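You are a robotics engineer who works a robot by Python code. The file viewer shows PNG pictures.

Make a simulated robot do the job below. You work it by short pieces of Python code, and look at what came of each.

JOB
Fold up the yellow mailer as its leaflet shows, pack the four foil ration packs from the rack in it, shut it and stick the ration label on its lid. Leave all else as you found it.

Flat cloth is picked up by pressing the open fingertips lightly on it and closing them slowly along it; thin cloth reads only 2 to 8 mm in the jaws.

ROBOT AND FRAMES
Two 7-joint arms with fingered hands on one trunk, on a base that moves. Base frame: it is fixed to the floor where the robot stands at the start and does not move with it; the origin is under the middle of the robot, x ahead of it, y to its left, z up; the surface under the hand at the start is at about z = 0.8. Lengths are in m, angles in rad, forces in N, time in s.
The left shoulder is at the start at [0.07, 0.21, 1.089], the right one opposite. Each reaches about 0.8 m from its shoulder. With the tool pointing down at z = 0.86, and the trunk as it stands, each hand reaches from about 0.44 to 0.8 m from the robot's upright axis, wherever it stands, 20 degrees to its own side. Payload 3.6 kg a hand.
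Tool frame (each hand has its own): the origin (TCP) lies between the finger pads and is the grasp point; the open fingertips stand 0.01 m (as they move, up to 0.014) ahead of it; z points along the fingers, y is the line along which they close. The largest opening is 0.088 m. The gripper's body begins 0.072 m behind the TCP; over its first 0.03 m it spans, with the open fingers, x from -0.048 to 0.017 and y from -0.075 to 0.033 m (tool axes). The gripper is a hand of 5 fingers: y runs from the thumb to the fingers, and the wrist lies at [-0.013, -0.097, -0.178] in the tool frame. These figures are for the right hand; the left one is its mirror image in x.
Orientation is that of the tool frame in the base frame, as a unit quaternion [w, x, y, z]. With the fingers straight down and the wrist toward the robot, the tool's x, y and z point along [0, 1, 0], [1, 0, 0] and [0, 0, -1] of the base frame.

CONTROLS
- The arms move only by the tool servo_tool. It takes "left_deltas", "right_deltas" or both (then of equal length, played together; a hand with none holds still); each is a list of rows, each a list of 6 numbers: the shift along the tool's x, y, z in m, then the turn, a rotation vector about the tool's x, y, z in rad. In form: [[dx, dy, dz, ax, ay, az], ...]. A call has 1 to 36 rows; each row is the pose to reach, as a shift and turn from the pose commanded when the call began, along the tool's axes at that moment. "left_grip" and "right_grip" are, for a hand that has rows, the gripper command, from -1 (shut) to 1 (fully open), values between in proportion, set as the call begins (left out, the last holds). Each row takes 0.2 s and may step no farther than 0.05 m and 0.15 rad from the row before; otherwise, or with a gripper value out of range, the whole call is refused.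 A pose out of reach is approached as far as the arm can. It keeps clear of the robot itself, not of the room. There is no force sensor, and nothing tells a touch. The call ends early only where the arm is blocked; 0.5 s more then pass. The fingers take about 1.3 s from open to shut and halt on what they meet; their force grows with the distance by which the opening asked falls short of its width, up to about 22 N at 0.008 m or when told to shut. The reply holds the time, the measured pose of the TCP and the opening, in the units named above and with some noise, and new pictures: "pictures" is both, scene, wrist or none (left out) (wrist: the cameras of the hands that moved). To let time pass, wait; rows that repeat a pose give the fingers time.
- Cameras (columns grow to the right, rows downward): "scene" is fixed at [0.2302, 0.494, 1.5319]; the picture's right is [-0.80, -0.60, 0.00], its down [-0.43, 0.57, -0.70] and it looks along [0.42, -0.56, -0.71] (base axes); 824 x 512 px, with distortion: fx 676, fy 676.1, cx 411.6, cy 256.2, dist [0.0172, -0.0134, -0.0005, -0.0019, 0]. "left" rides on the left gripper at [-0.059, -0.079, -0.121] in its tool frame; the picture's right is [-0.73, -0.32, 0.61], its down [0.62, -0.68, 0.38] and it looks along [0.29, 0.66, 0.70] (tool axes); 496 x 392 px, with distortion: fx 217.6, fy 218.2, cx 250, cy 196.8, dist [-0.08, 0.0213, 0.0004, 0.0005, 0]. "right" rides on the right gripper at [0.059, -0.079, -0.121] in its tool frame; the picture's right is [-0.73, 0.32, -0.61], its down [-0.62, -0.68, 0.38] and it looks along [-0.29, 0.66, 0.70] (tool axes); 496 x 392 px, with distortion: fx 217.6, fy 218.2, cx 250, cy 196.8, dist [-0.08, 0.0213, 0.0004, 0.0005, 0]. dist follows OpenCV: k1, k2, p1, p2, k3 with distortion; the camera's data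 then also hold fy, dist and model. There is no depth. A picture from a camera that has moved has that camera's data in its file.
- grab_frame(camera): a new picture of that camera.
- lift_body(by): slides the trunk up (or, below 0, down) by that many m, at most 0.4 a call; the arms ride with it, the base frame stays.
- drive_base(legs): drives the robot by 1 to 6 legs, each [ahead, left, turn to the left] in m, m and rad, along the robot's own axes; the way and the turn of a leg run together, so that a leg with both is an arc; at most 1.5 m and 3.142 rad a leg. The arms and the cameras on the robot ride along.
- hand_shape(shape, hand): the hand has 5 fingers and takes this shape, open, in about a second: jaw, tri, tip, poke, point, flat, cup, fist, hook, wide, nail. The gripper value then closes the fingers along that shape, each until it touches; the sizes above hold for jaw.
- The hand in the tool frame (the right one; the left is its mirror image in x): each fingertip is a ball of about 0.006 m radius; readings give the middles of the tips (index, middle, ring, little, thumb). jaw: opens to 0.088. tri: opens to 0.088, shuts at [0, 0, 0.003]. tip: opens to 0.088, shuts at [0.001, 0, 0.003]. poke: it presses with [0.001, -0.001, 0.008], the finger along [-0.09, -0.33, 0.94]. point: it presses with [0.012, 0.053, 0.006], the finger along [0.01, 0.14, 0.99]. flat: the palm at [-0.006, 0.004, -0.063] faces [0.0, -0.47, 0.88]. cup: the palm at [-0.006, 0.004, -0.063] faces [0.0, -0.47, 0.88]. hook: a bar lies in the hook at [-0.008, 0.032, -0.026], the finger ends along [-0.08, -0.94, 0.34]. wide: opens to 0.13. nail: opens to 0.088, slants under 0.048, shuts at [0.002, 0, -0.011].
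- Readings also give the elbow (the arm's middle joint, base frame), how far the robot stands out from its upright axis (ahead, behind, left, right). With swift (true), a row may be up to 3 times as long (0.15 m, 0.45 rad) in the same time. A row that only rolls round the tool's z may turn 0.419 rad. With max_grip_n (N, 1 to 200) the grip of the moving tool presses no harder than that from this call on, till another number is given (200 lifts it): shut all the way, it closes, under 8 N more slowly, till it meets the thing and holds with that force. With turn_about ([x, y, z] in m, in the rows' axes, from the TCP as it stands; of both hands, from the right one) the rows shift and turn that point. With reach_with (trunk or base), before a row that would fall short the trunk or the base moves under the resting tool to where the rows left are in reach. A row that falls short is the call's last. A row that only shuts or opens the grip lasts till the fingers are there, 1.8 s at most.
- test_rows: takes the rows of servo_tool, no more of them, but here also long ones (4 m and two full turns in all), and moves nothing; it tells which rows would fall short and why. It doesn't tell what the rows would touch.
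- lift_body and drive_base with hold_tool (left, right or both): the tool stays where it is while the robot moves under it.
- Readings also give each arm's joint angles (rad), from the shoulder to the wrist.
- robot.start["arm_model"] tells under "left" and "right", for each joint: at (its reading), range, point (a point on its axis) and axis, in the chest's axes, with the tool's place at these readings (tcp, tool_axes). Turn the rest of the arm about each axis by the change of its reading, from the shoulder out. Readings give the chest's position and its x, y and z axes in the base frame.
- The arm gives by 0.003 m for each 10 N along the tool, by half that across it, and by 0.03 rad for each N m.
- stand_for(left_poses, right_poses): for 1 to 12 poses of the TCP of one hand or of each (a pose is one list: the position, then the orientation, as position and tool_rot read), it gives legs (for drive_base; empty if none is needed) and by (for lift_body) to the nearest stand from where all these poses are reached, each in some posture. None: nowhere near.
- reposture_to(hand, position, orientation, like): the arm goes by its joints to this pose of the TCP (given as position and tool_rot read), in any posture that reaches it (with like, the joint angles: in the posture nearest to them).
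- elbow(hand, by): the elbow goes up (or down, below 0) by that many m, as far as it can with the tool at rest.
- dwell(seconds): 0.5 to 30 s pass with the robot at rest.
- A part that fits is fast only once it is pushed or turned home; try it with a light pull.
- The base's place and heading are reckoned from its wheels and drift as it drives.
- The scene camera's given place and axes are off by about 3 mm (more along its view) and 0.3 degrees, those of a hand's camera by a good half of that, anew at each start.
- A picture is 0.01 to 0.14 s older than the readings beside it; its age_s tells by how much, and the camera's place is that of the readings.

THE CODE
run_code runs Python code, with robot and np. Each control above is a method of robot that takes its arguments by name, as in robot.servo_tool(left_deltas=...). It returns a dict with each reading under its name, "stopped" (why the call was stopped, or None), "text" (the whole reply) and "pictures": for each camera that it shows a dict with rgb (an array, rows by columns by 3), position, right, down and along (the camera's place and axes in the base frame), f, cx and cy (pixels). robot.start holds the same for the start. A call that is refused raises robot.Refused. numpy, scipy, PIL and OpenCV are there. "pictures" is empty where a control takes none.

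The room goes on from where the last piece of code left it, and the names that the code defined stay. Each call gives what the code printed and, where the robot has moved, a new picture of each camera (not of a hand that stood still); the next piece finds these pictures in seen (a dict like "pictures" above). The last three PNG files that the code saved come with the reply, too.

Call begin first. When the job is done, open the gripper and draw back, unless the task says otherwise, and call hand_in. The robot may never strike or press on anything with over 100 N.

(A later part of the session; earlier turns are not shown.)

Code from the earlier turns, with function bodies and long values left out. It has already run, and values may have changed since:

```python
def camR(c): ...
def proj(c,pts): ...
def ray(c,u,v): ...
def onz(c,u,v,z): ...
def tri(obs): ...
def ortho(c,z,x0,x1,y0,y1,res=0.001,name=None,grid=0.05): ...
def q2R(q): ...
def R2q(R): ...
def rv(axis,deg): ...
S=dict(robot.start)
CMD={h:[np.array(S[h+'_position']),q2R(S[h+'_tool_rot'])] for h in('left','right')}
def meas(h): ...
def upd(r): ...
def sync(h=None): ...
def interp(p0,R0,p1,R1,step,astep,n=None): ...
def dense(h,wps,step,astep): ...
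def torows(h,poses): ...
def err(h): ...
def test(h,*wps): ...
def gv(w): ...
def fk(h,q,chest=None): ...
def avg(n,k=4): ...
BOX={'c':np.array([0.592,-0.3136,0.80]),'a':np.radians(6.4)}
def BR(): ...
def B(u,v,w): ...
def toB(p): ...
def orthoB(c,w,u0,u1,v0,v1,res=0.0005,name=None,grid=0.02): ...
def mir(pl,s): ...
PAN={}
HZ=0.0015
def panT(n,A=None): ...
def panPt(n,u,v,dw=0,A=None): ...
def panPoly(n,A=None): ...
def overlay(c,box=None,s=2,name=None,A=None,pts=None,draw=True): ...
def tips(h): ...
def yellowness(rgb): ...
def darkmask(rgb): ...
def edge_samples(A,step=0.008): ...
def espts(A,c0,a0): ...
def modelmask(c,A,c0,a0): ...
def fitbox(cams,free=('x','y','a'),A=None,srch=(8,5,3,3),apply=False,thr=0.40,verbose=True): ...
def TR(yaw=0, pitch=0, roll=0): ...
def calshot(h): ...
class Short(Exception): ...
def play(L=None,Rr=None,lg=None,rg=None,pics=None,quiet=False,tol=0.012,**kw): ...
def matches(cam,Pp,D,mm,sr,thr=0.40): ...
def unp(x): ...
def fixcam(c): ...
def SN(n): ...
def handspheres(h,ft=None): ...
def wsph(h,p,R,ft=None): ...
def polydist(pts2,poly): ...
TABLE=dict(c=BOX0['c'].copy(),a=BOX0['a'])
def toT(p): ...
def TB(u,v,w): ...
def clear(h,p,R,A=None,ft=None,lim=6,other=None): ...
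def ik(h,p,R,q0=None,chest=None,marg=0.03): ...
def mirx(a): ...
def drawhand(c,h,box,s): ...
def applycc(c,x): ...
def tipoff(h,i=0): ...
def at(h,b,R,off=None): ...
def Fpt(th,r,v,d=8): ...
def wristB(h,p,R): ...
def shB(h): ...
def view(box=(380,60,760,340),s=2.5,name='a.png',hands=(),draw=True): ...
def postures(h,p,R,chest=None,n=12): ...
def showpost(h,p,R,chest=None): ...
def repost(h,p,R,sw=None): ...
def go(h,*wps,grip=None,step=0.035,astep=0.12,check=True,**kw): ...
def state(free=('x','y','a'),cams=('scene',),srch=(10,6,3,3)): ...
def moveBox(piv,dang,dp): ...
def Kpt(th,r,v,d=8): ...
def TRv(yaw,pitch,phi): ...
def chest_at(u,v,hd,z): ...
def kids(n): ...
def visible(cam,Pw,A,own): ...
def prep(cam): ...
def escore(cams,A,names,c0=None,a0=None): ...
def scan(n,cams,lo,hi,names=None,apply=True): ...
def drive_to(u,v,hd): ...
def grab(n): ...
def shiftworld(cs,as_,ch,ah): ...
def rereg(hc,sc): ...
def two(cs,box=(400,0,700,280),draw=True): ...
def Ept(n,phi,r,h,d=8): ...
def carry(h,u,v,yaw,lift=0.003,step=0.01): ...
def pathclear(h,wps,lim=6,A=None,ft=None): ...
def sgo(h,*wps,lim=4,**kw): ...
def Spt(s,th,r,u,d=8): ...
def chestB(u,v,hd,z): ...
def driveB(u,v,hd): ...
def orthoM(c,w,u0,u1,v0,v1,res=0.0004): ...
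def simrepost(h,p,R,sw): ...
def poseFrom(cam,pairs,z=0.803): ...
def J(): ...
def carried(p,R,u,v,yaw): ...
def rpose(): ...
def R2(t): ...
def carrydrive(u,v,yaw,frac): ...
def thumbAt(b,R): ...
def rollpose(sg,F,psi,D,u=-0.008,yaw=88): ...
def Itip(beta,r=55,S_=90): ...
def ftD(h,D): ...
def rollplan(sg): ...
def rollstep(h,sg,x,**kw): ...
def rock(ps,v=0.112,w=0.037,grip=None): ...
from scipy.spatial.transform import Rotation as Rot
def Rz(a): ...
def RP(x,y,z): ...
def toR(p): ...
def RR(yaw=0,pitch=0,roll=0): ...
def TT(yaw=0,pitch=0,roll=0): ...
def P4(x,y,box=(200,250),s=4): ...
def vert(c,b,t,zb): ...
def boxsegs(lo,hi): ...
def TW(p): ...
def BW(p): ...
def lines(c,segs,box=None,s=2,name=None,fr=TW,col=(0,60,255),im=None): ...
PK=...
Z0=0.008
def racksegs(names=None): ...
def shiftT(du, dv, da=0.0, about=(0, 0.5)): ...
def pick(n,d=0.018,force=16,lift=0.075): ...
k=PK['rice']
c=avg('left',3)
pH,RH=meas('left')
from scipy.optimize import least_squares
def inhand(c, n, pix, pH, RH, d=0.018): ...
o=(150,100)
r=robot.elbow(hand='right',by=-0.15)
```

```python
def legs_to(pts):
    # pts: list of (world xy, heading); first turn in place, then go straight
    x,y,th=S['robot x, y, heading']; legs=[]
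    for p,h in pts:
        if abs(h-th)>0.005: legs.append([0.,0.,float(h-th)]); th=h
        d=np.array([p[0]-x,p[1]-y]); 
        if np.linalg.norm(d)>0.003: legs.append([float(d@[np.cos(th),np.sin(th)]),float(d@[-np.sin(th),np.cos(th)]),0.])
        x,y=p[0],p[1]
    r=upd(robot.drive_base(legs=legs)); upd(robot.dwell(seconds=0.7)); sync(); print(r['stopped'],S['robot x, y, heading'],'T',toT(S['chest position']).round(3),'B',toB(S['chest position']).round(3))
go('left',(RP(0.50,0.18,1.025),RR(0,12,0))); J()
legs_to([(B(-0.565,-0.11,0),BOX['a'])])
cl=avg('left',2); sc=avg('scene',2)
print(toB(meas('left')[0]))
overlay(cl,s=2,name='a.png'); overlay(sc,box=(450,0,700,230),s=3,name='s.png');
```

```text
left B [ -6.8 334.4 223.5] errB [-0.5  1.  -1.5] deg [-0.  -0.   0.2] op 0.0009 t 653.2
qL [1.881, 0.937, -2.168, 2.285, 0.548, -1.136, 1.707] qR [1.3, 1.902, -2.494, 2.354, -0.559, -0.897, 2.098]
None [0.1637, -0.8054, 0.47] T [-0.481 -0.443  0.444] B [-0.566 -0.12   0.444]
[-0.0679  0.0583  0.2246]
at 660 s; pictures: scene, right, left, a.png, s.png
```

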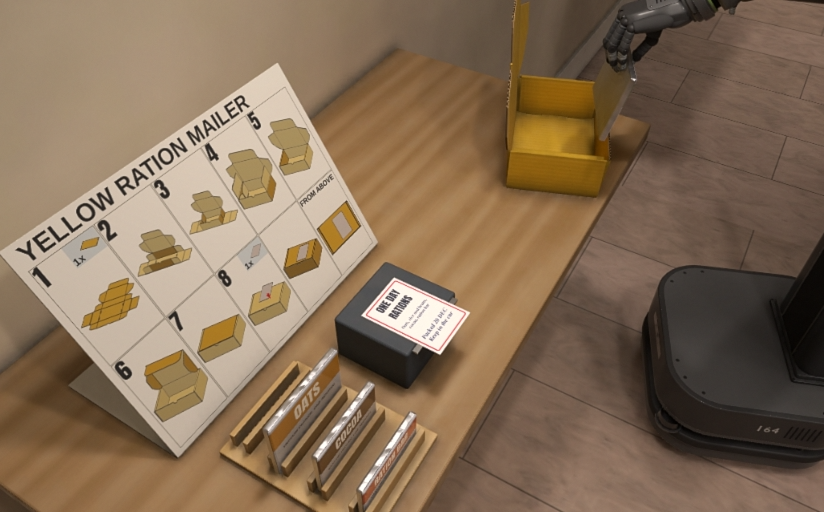

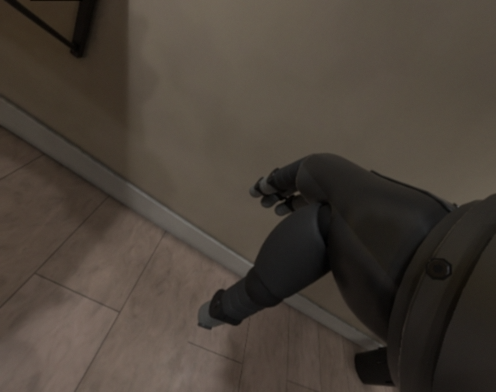

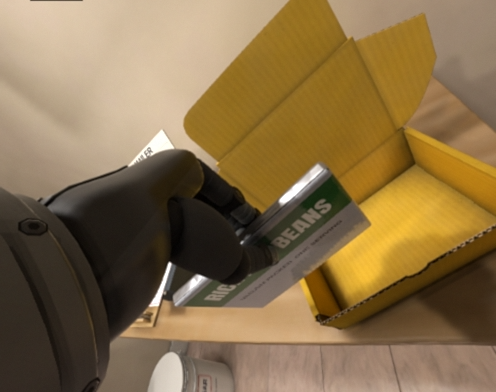

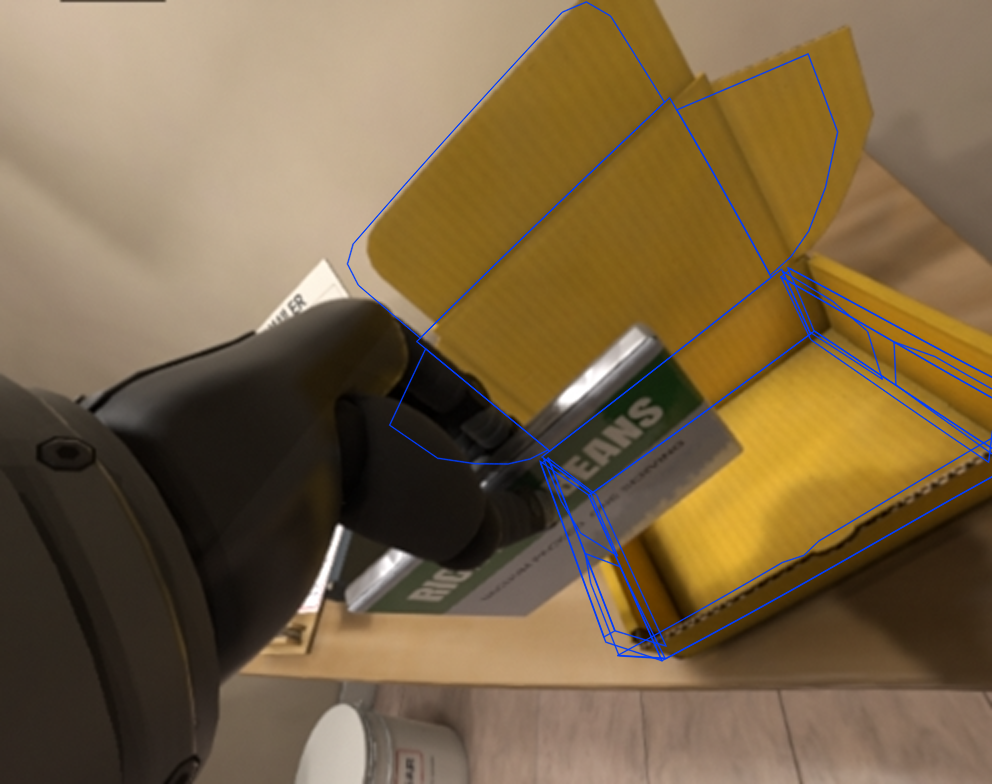

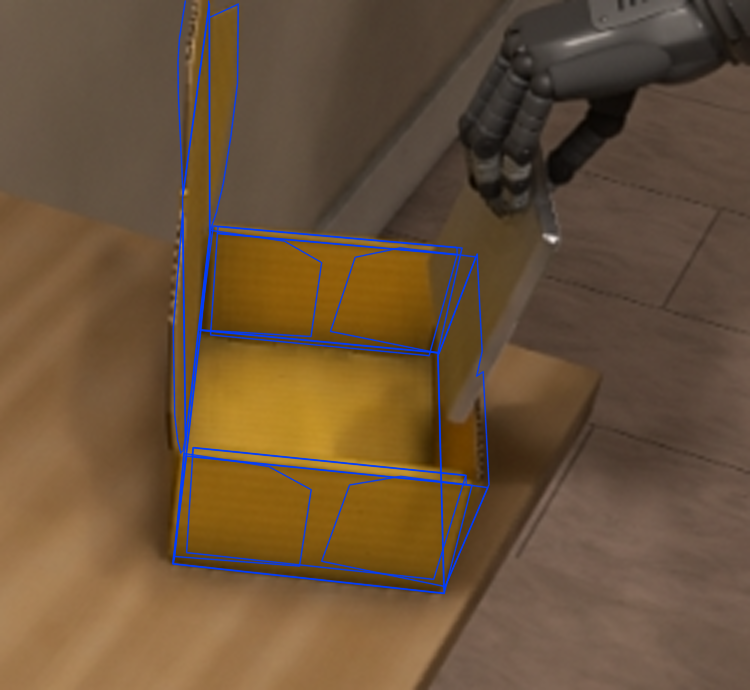

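```python
def shiftB(du,dv,da=0.0):
    shiftworld(BOX['c'].copy(),BOX['a'],B(du,dv,0),BOX['a']+da)
def regB(cams,srch=(14,8,5,3,3)):
    _,ch,ah=fitbox(cams,srch=srch); print('shift',(toB(ch)*1e3).round(1),round(np.degrees(ah-BOX['a']),2)); shiftworld(BOX['c'].copy(),BOX['a'],ch,ah)
shiftB(0,-0.017); regB([cl]); overlay(cl,s=2,name='a.png');
```

```text
fit {'x': -4.7, 'y': -2.2, 'a': -0.1} n [110] med 0.86
shift [-5.2  0.2  0. ] -0.06
at 660 s; pictures: a.png
```

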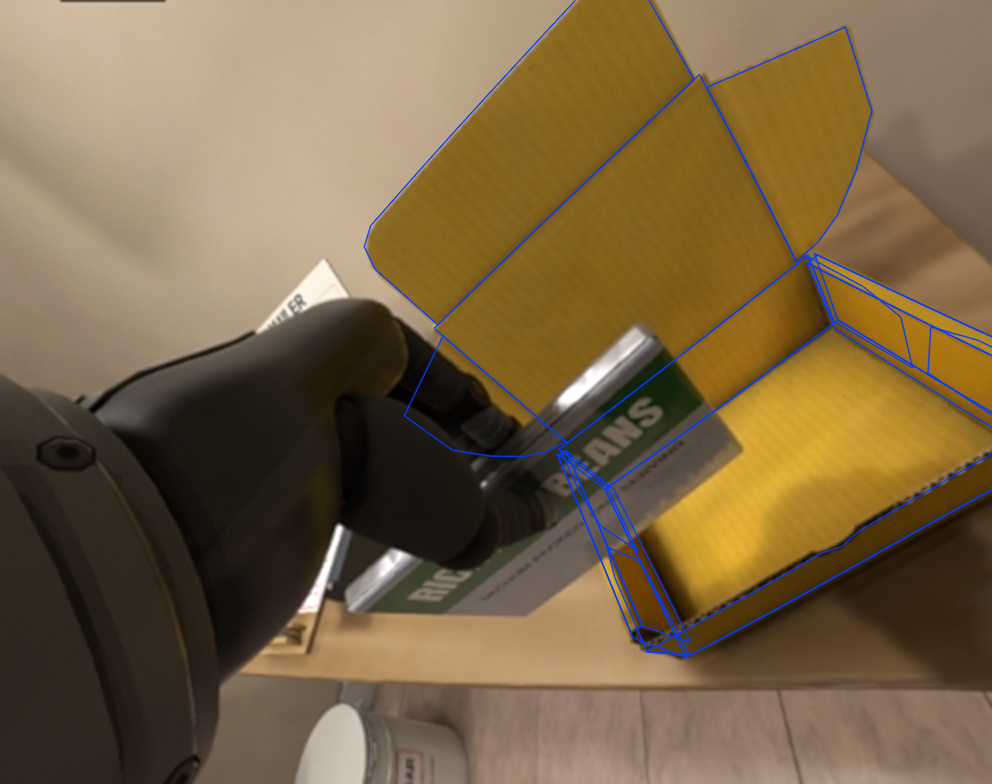

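```python
def packpose(n,P,ub,wb,v=0.0):
    k=PK[n]; Rp=TR(0,P,0); top=B(ub,v,wb)-Rp[:,2]*k['H']; R=Rp@k['Rh'].T
    return top-R@k['ph'],R
for P_ in (20,30,35,40,45,50):
    p,R=packpose('rice',P_,0.064,0.008); print(P_,toB(p).round(3),clear('left',p,R,lim=15)); 
def ftopen(op):
    a=np.array([[-0.005,0.006,0.003],[0.009,0.006,0.003],[0.023,0.006,0],[0.036,0.008,-0.01],[0,-0.007,0.003]]); b=np.array([[-0.005,0.049,0.002],[0.009,0.05,0.003],[0.023,0.05,0],[0.036,0.048,-0.016],[0,-0.05,0.001]])
    return a+(b-a)*op/0.088
for op in (0.03,0.05,0.07,0.088):
    for P_ in (0,10,20):
        ft=ftopen(op); R=TR(0,P_,0); p=B(-0.05,0,0.014)-R@ft[4]; print(op,P_,clear('left',p,R,ft=ft,lim=12))
print(PAN['base'], HZ)
```

```text
20 [ 0.041 -0.005  0.093] {'lid/f1': 13, 'lid/f2': 13}
30 [ 0.026 -0.005  0.088] {}
35 [ 0.02  -0.005  0.084] {}
40 [ 0.013 -0.005  0.08 ] {}
45 [ 0.007 -0.005  0.076] {}
50 [ 0.001 -0.005  0.07 ] {'F/th': 12}
0.03 0 {'base/f0': 10, 'base/tip0': 4, 'base/f1': 9, 'base/tip1': 4, 'base/tip2': 7, 'base/th': 11, 'base/tip4': 4, 'F/th': 3, 'table/tip0': 7, 'table/tip1': 7, 'table/tip2': 10, 'table/tip4': 7}
0.03 10 {'base/tip0': 12, 'base/tip1': 11, 'base/th': 11, 'base/tip4': 4, 'F/th': -4, 'table/tip4': 7}
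0.03 20 {'base/th': 10, 'base/tip4': 4, 'F/th': -12, 'table/tip4': 7}
0.05 0 {'base/f0': 10, 'base/tip0': 4, 'base/f1': 9, 'base/tip1': 4, 'base/tip2': 7, 'base/th': 11, 'base/tip4': 4, 'F/th': 7, 'table/tip0': 7, 'table/tip1': 7, 'table/tip2': 10, 'table/tip4': 7}
0.05 10 {'base/th': 11, 'base/tip4': 4, 'F/th': 0, 'table/tip4': 7}
0.05 20 {'base/th': 10, 'base/tip4': 4, 'F/th': -8, 'table/tip4': 7}
0.07 0 {'base/f0': 10, 'base/tip0': 4, 'base/f1': 9, 'base/tip1': 3, 'base/tip2': 6, 'base/th': 12, 'base/tip4': 4, 'table/tip0': 7, 'table/tip1': 6, 'table/tip2': 9, 'table/tip4': 7}
0.07 10 {'base/th': 11, 'base/tip4': 4, 'F/th': 5, 'table/tip4': 7}
0.07 20 {'base/th': 11, 'base/tip4': 4, 'F/th': -2, 'table/tip4': 7}
0.088 0 {'base/f0': 10, 'base/tip0': 4, 'base/f1': 9, 'base/tip1': 3, 'base/f2': 12, 'base/tip2': 6, 'base/th': 12, 'base/tip4': 4, 'table/tip0': 7, 'table/f1': 12, 'table/tip1': 6, 'table/tip2': 9, 'table/tip4': 7}
0.088 10 {'base/th': 12, 'base/tip4': 4, 'table/tip4': 7}
0.088 20 {'base/th': 11, 'base/tip4': 4, 'F/th': 5, 'table/tip4': 7}
(None, None, None, [(-74, -116.5), (-74, 116.5), (74.5, 116.5), (74.5, -116.5)]) 0.0015
at 660 s; pictures: none, as the robot has not moved
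```

```python
def lower(n,base,P=45,v=0.0):
    k=PK[n]
    w1=packpose(n,15,0.01,0.125,v); w2=packpose(n,30,0.045,0.075,v); w3=packpose(n,P-5,0.056,base+0.025,v); w4=packpose(n,P,0.063,base+0.0048,v)
    sgo('left',w1,w2,w3,step=0.025,astep=0.1); go('left',w4,step=0.008,astep=0.05); J()
lower('rice',0.003)
upd(robot.dwell(seconds=0.5))
def packsegs(n):
    k=PK[n]; p,R=meas('left'); Rp=R@k['Rh']; t=p+R@k['ph']
    return [(t+Rp@a,t+Rp@b) for a,b in boxsegs((-k['W']/2,-k['t']/2,0),(k['W']/2,k['t']/2,k['H']))]
c=grab('left'); im=overlay(c,s=2); lines(c,packsegs('rice'),s=2,fr=lambda p:p,im=im,col=(255,0,0),name='a.png');
```

```text
left B [  3.9  -6.1 100.2] errB [-1.1 -1.  -0.1] deg [ 0.2 -0.  -0.3] op 0.0012 t 664.3
left B [ 5.5 -4.3 76.4] errB [-0.4  0.8  1. ] deg [ 0.4  0.1 -0.3] op 0.0007 t 665.9
qL [1.072, 0.572, -1.953, 1.703, -0.562, -1.272, 2.03] qR [1.307, 1.904, -2.501, 2.354, -0.56, -0.895, 2.094]
at 667 s; pictures: scene, left, a.png
```

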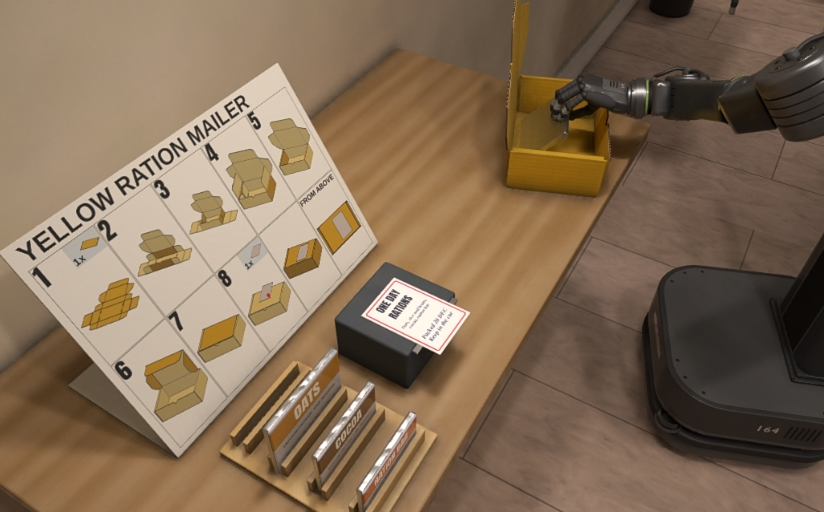

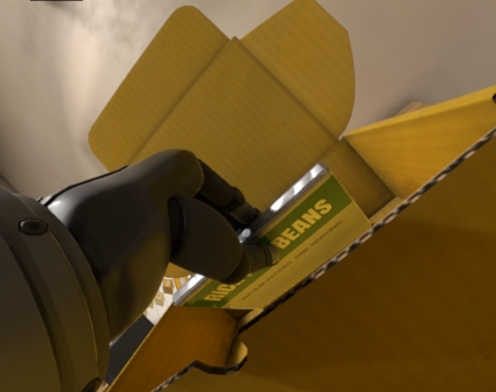

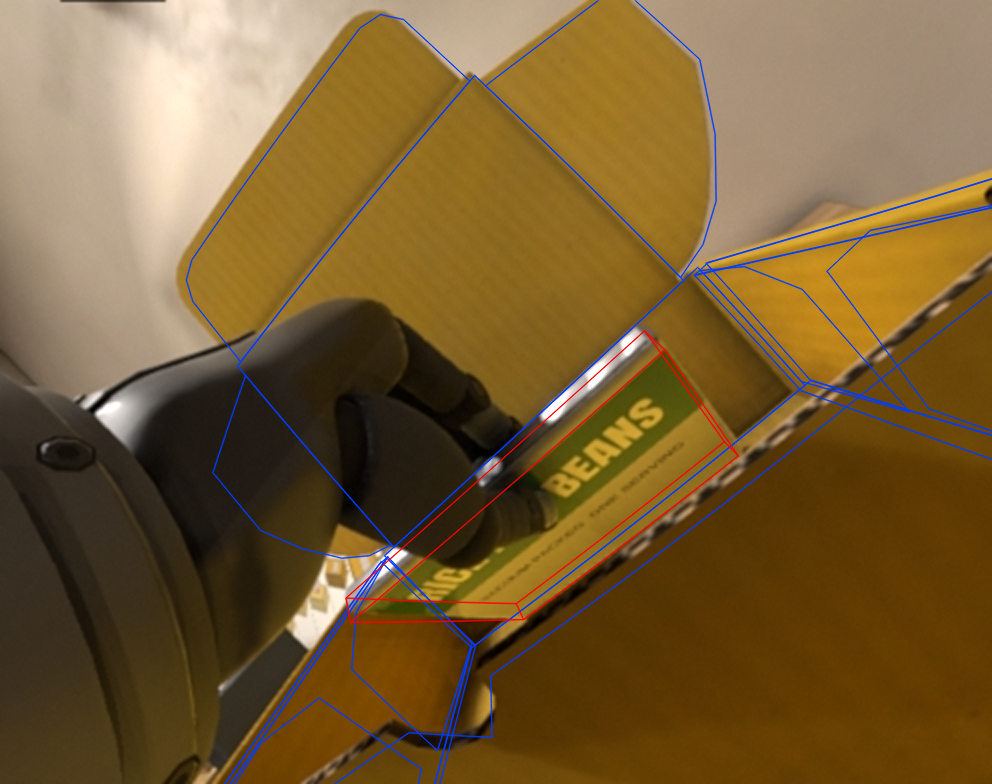

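```python
def thumbpose(u,w,P,op,v=-0.004):
    R=TR(2,P,0); return B(u,v,w)-R@ftopen(op)[4],R
def arcpt(n,base,al,r):
    a=np.radians(al); return 0.066-r*np.sin(a)-0.011*np.cos(a), base+0.0045+r*np.cos(a)-0.011*np.sin(a)
def chk(wps,op,lim=3):
    o=pathclear('left',wps,lim,ft=ftopen(op))
    if o: print('NOT CLEAR',o); raise Short()
def laydown(n,base,stage,v=-0.004):
    H=PK[n]['H']
    if 1 in stage:
        w=[thumbpose(*arcpt(n,base,49,H-0.019),41,0.026,v)]; chk(w,0.026); go('left',*w,grip=gv(0.026),step=0.004,astep=0.03); upd(robot.dwell(seconds=0.5))
    if 2 in stage:
        w=[thumbpose(*arcpt(n,base,57,H-0.018),30,0.05,v)]; chk(w,0.05); go('left',*w,grip=gv(0.05),step=0.005,astep=0.04)
    if 3 in stage:
        w=[thumbpose(*arcpt(n,base,66,H-0.016),18,0.066,v)]; chk(w,0.066); go('left',*w,grip=gv(0.066),step=0.005,astep=0.04)
    if 4 in stage:
        w=[thumbpose(0.066-H+0.008,base+0.016,10,0.066,v),thumbpose(0.066-H+0.002,base+0.011,8,0.066,v),thumbpose(0.066-H-0.011,base+0.010,6,0.066,v)]; chk(w,0.066,2); go('left',*w,step=0.004,astep=0.04)
laydown('rice',0.003,(1,2))
```

```text
left B [ 2.6 -5.1 72.5] errB [-1.5 -1.6 -0.5] deg [ 0.1 -0.2 -0.3] op 0.0301 t 670.3
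left B [ 8.2 -3.9 65.2] errB [-1.8 -0.8  0. ] deg [ 0.1 -0.1 -0.2] op 0.0524 t 672.7
at 673 s; pictures: scene, left
```

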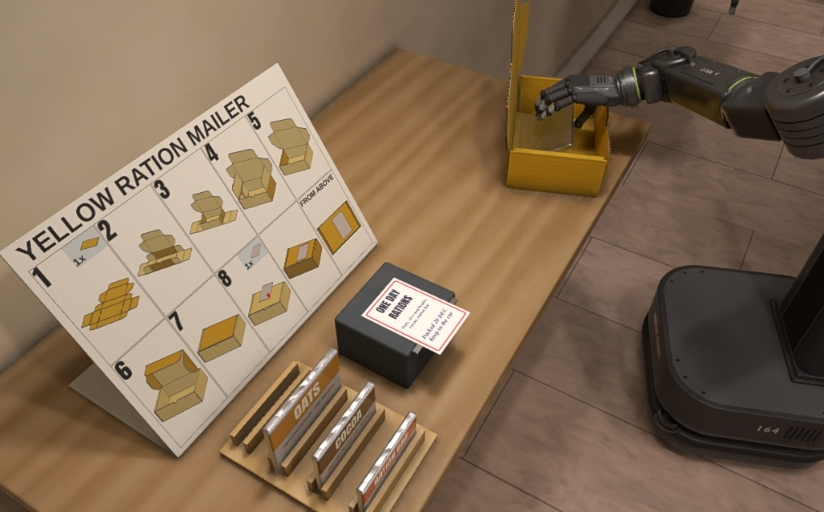

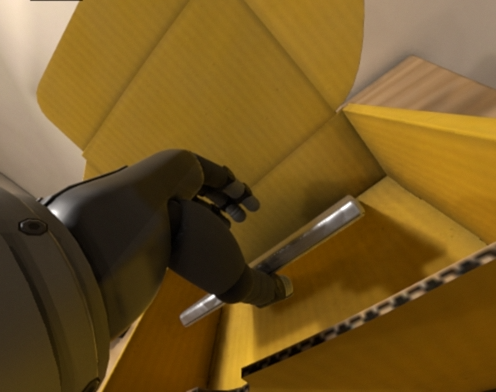

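```python
def laydown(n,base,stage,v=-0.004):
    H=PK[n]['H']
    if 1 in stage:
        w=[thumbpose(*arcpt(n,base,49,H-0.019),41,0.026,v)]; chk(w,0.026); go('left',*w,grip=gv(0.026),step=0.004,astep=0.03); upd(robot.dwell(seconds=0.5))
    if 2 in stage:
        w=[thumbpose(*arcpt(n,base,57,H-0.018),30,0.05,v)]; chk(w,0.05); go('left',*w,grip=gv(0.05),step=0.005,astep=0.04)
    if 3 in stage:
        w=[thumbpose(*arcpt(n,base,66,H-0.016),18,0.076,v)]; chk(w,0.076); go('left',*w,grip=gv(0.076),step=0.005,astep=0.04)
    if 4 in stage:
        w=[thumbpose(0.066-H+0.008,base+0.016,12,0.076,v),thumbpose(0.066-H+0.002,base+0.011,9,0.076,v),thumbpose(0.066-H-0.010,base+0.010,8,0.076,v)]; chk(w,0.076,1); go('left',*w,step=0.004,astep=0.04)
laydown('rice',0.003,(3,4))
```

```text
left B [16.4 -4.7 49.4] errB [-1.7 -2.2 -0.7] deg [ 0.3  0.  -0.1] op 0.0746 t 676.7
left B [-8.8 -3.3 20.2] errB [ 0.7 -0.9 -0.2] deg [ 0.2 -0.2 -0.2] op 0.0759 t 679.8
at 680 s; pictures: scene, left
```

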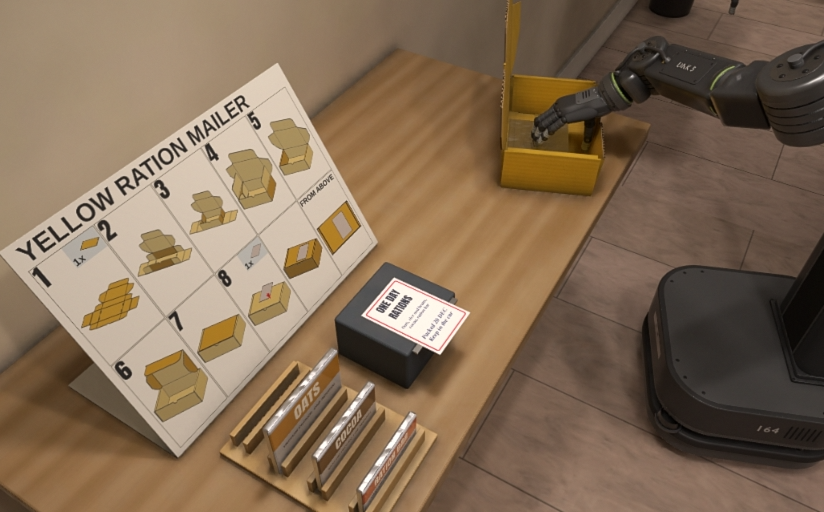

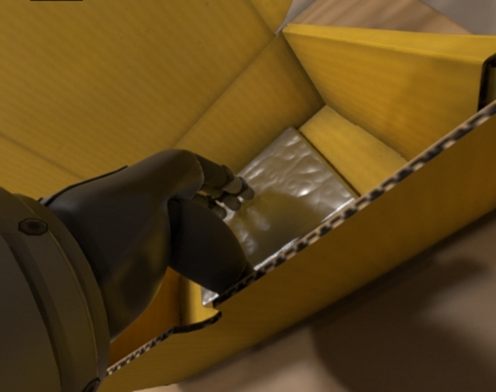

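```python
def outofbox():
    p,R=CMD['left']; b=toB(p)
    go('left',(B(b[0]+0.002,b[1],b[2]+0.012),TR(2,6,0)),(B(b[0]+0.010,b[1],b[2]+0.03),TR(2,5,0)),(B(b[0]+0.005,b[1],0.115),TR(2,8,0)),step=0.012,quiet=True)
    go('left',(B(-0.065,0.07,0.215),TR(0,12,0)),grip=gv(0.036)); upd(robot.dwell(seconds=0.5))
outofbox(); J()
cl=avg('left',2); sc=avg('scene',2)
fitbox([sc]); fitbox([cl],apply=True); print(toT(BOX['c']),np.degrees(BOX['a']-TABLE['a']))
overlay(cl,s=2,name='a.png');
```

```text
left B [-67.8  69.9 215.4] errB [-2.8 -0.1  0.4] deg [ 0.1 -0.1 -0.4] op 0.0347 t 686.1
qL [1.286, 1.018, -1.532, 2.286, 0.478, -1.307, 1.41] qR [1.309, 1.902, -2.501, 2.354, -0.559, -0.895, 2.096]
fit {'x': 10.1, 'y': 4.9, 'a': 2.4} n [129] med 0.48
fit {'x': 9.3, 'y': 6.3, 'a': 1.0} n [138] med 0.44
[ 0.0157 -0.1256  0.    ] 21.683039340134403
at 688 s; pictures: scene, left, a.png
```

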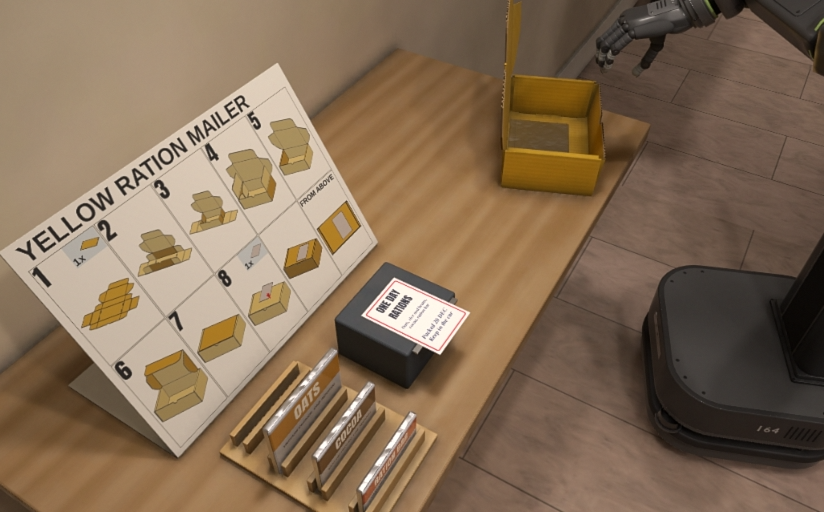

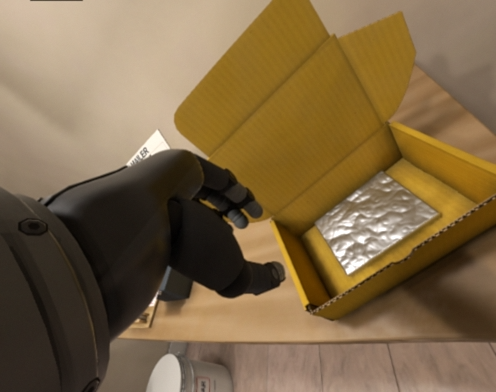

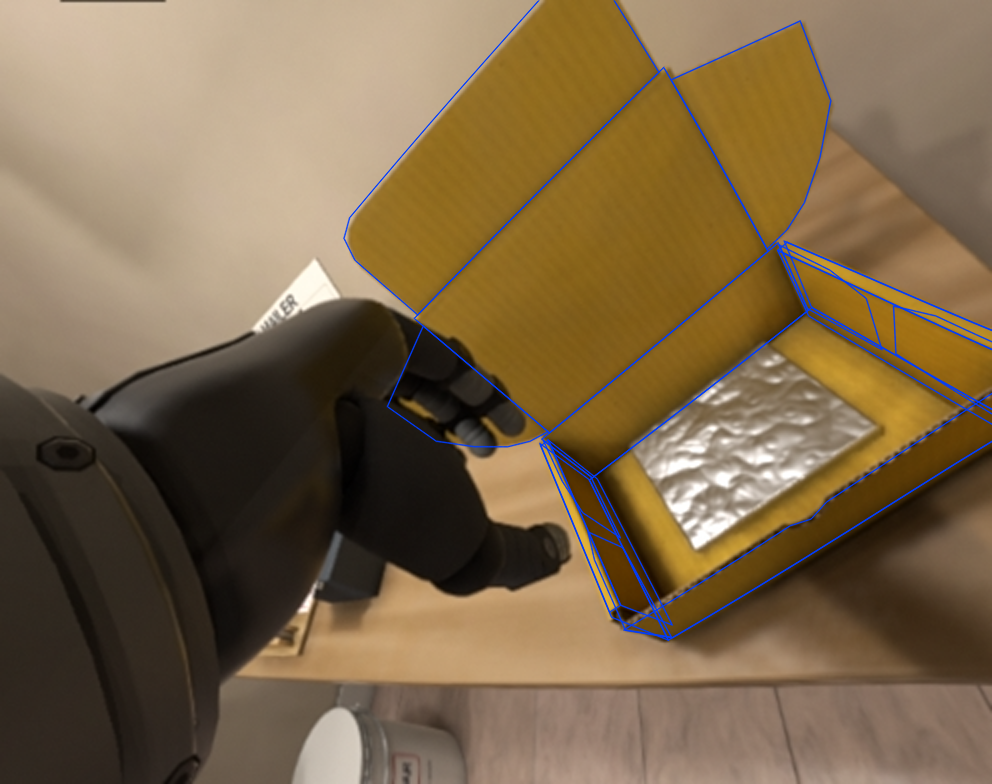

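```python
def torack():
    legs_to([(B(-0.565,0.30,0),BOX['a']),(TB(-0.55,0.36,0),TABLE['a'])])
    go('left',(TB(-0.06,0.58,0.21),TT(0,12,0)),quiet=True); upd(robot.dwell(seconds=0.5))
    c=avg('left',2); return c
cr_=torack(); lines(cr_,racksegs(['oats','cocoa','bar']),box=(246,90,496,392),s=4,name='a.png');
```

```text
None [0.0015, -0.0246, 0.114] T [-0.557  0.368  0.443] B [-0.35   0.67   0.443]
at 700 s; pictures: scene, right, left, a.png
```

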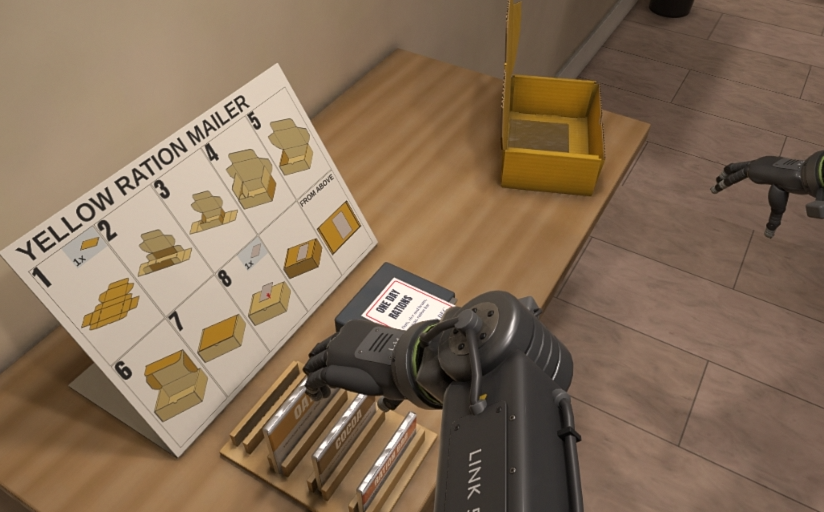

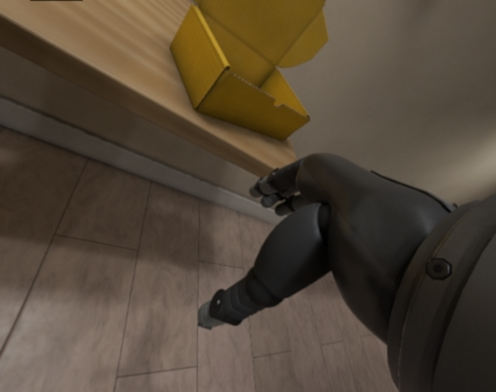

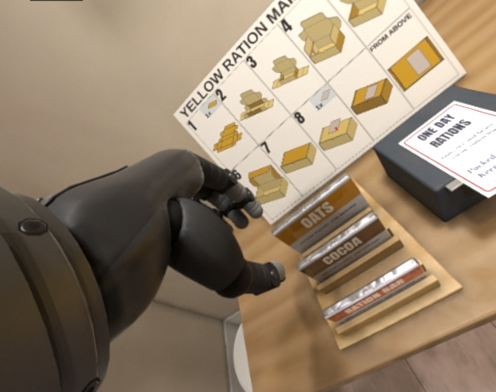

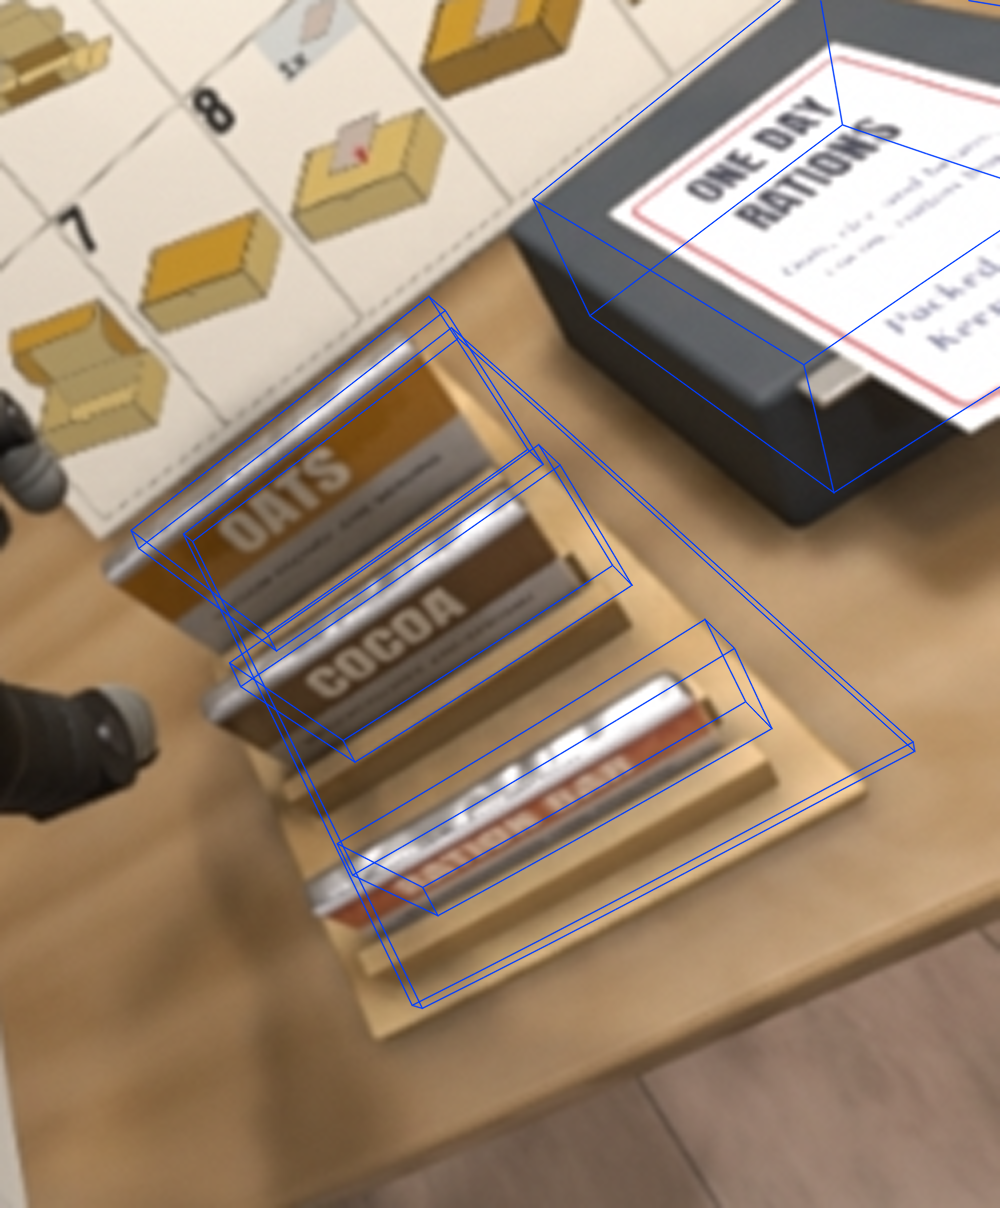

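```python
REF={'plFR':(-0.0898,0.468,0.008),'plFL':(-0.0894,0.6166,0.008),'labBL':(0.0596,0.405,0.071),'labBR':(0.0597,0.326,0.071),'labFL':(-0.057,0.4078,0.071)}
def regR(c,pts):
    A_=np.array([REF[k][:2] for k in pts]); O=np.array([toT(onz(c,*pts[k],0.8+REF[k][2]))[:2] for k in pts])
    ab=np.array([0,0.5]); f=lambda x:(((A_-ab)@Rz(x[2])[:2,:2].T+ab+x[:2])-O).ravel()
    r=least_squares(f,[0,0,0]); print('regR',(r.x[:2]*1e3).round(1),np.degrees(r.x[2]).round(2),(r.fun*1e3).round(1)); shiftT(*r.x)
o=(246,90)
regR(cr_,{'plFR':P4(868,790,o),'plFL':P4(378,1037,o),'labBL':P4(610,213,o),'labBR':P4(834,44,o),'labFL':P4(970,432,o)})
def above(n):
    k=PK[n]; go('left',(TB(k['u']-0.01,0.54,0.175),TT(0,3,0)),(TB(k['u'],0.539,Z0+k['H']+0.026),TT(0,0,0)),grip=gv(0.036),quiet=True)
    upd(robot.dwell(seconds=0.5)); c=avg('left',2); lines(c,racksegs([n]),box=(150,60,496,392),s=3,name='a.png')
above('oats')
```

```text
regR [-3.1 14.3] -0.0 [ 0.7 -0.6  0.1 -0.1 -1.   0.7  0.9 -1.  -0.8  1. ]
at 704 s; pictures: scene, left, a.png
```

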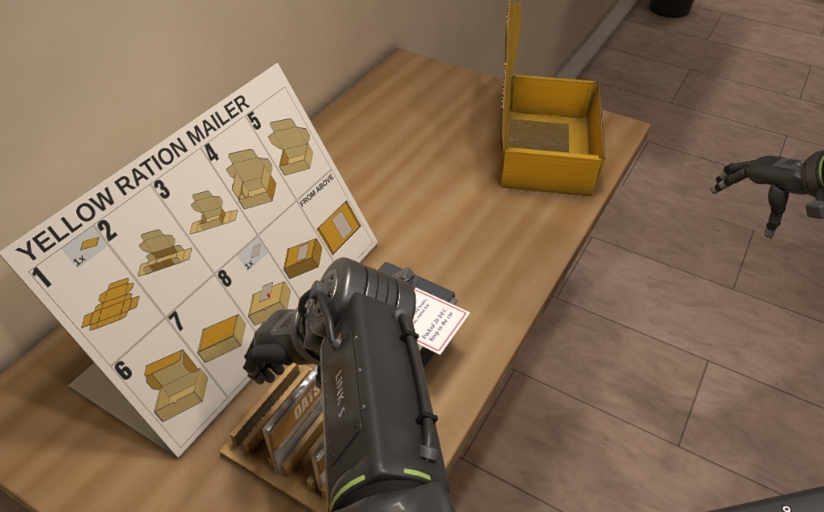

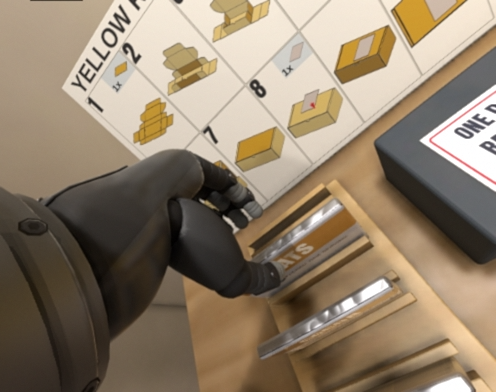

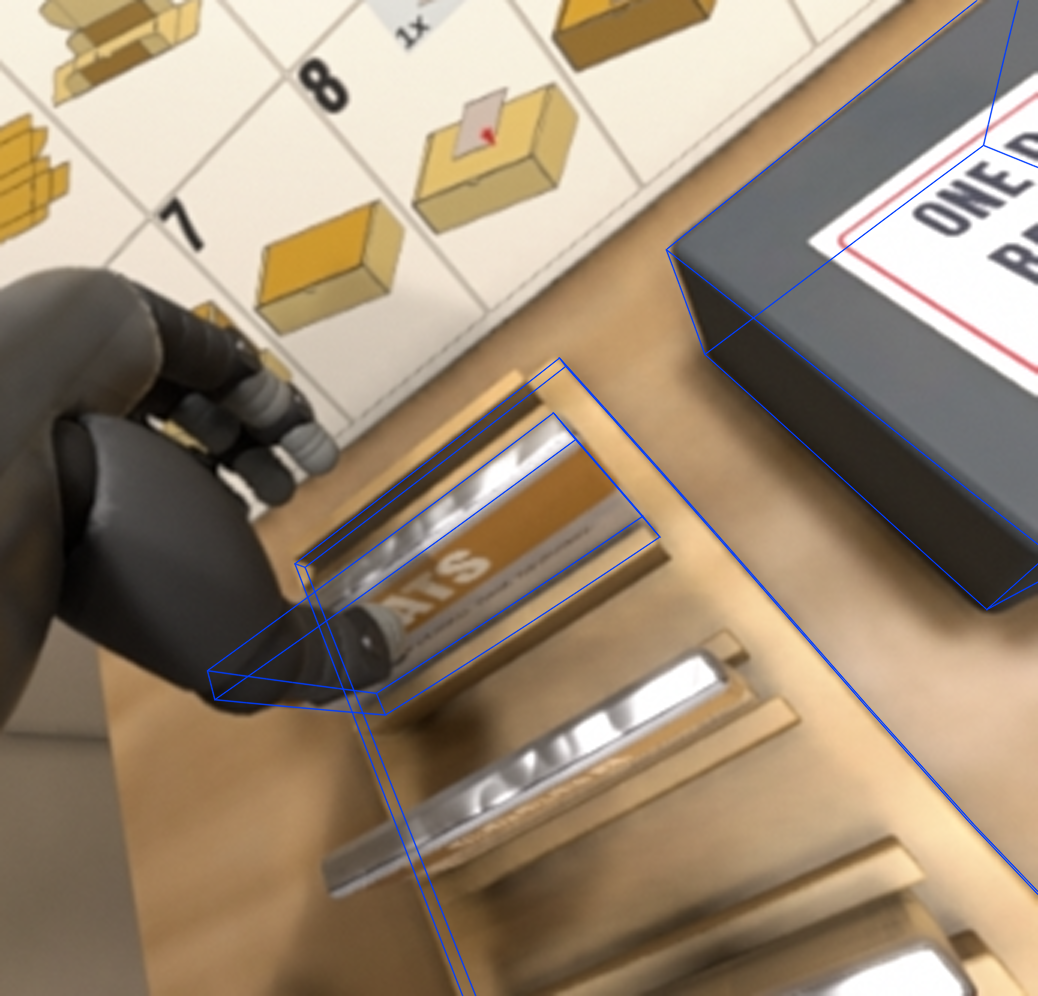

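```python
def pick(n,d=0.018,force=16):
    k=PK[n]; top=Z0+k['H']; R=TT(1.5,0,0); v=k['v']-0.003; u=k['u']+0.002
    go('left',(TB(u,v,top+0.012),R),(TB(u,v,top-d),R),step=0.015,quiet=True)
    play(L=[CMD['left']]*2,lg=-1,max_grip_n=force,quiet=True)
    upd(robot.dwell(seconds=0.6)); ft=np.array(S['left_fingertips']); gap=ft[0,1]-ft[4,1]; print('op',S['left_opening'],gap)
    if gap<0.015: raise Short()
    go('left',(TB(u,v,top-d+0.035),R),step=0.008,quiet=True)
    go('left',(TB(u,v,0.195),TT(0,3,0)),step=0.02,quiet=True)
    go('left',(RP(0.50,0.18,1.02),RR(0,12,0)),step=0.025)
    upd(robot.dwell(seconds=0.5)); c=avg('left',3); print(S['left_opening'],S['left_fingertips'])
    overlay(c,box=(150,100,450,350),s=4,name='a.png',draw=False); return c,meas('left')
c,(pH,RH)=pick('oats')
```

```text
op 0.002 0.018099999999999998
left B [179.8 642.1 219.9] errB [ 0.3 -0.7 -0.1] deg [-0.1  0.   0.1] op 0.0016 t 715.7
0.0013 [[-0.0044, 0.0066, 0.0048], [0.0096, 0.0059, 0.0031], [0.0222, 0.0035, -0.0015], [0.0351, 0.0012, -0.0101], [0.0002, -0.0105, 0.0021]]
at 717 s; pictures: scene, left, a.png
```

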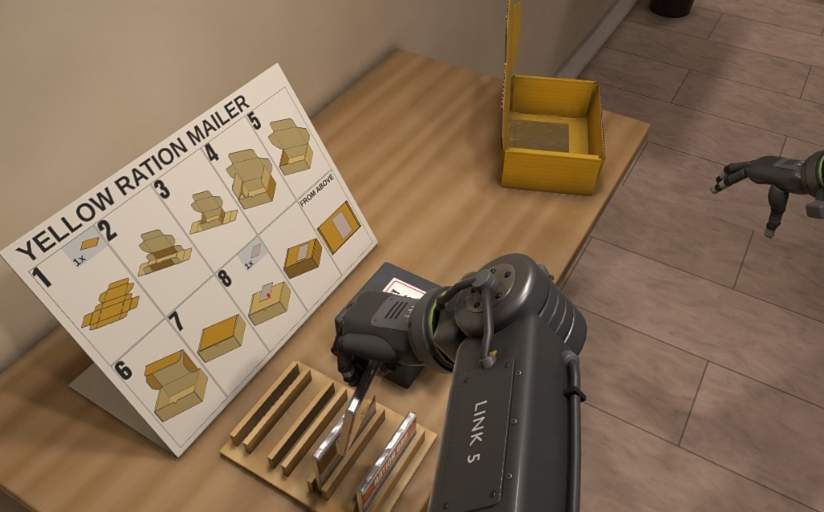

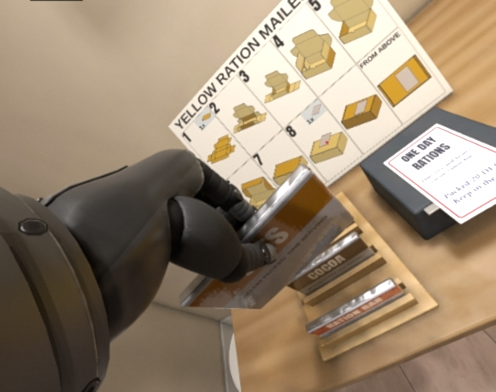

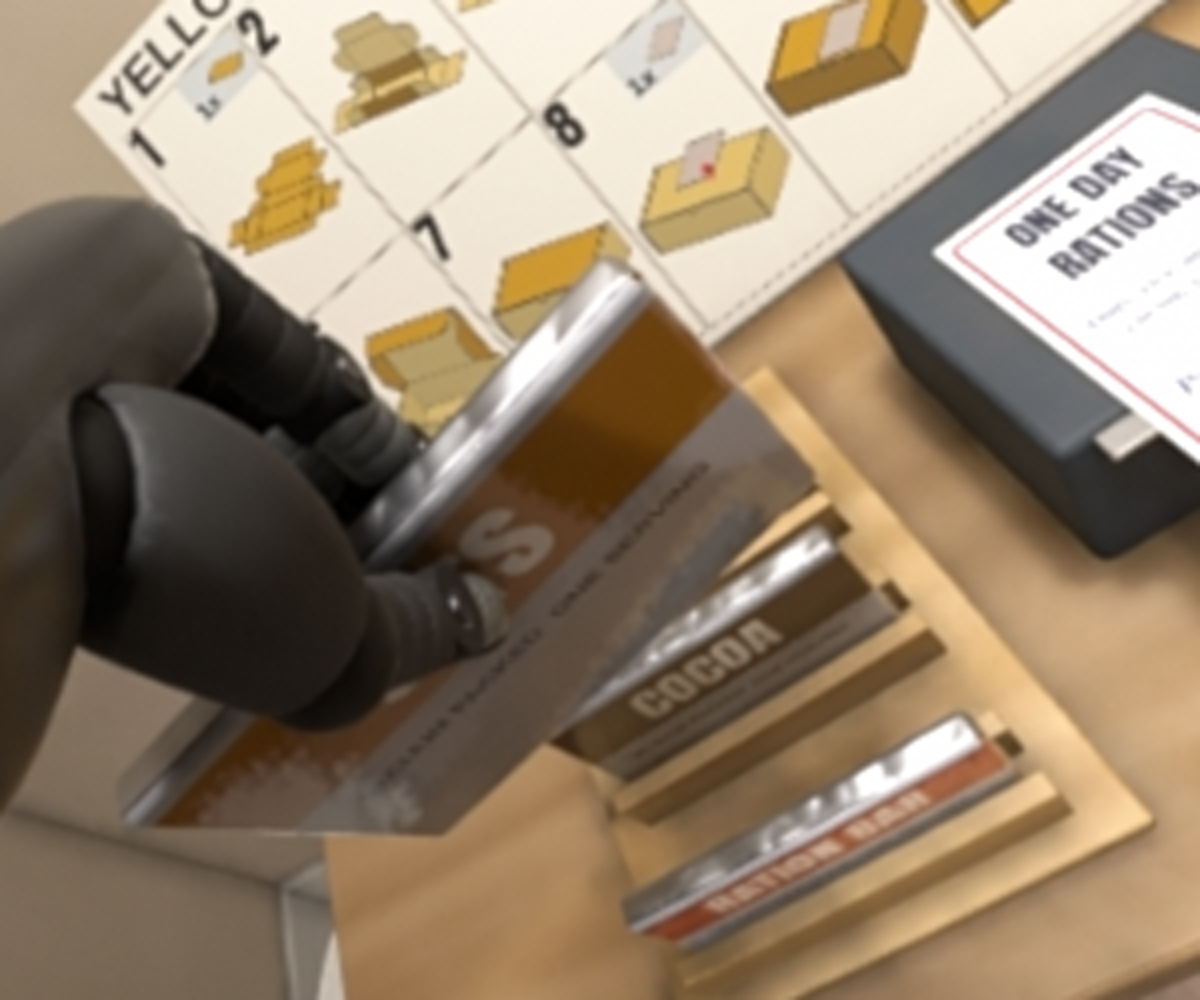

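```python
o=(150,100)
inhand(c,'oats',[P4(648,289,o),P4(127,827,o),P4(440,835,o),P4(818,482,o)],pH,RH)
def tobox():
    legs_to([(B(-0.565,0.33,0),TABLE['a']),(B(-0.565,-0.11,0),BOX['a'])])
    cl=avg('left',2); shiftB(-0.002,-0.014); regB([cl]); regB([cl],srch=(5,3,3)); overlay(cl,s=2,name='a.png'); return cl
cl=tobox()
```

```text
oats pos [  1.7  -6.3 -21.2] rot [-0.8  0.2 -9.1] res [ 0.  -0.3 -0.2  0.1  0.6 -0.5 -0.4  0.7 -0.2 -0.5 -0.5 -0.   0.  -0.3]
None [0.1697, -0.809, 0.484] T [-0.47  -0.444  0.443] B [-0.569 -0.116  0.443]
fit {'x': -1.5, 'y': -7.7, 'a': 0.1} n [104] med 0.69
shift [-4.9 -6.1  0. ] 0.06
fit {'x': -0.1, 'y': -0.0, 'a': 0.0} n [105] med 0.7
shift [-0.1  0.   0. ] 0.01
at 727 s; pictures: scene, right, left, a.png
```

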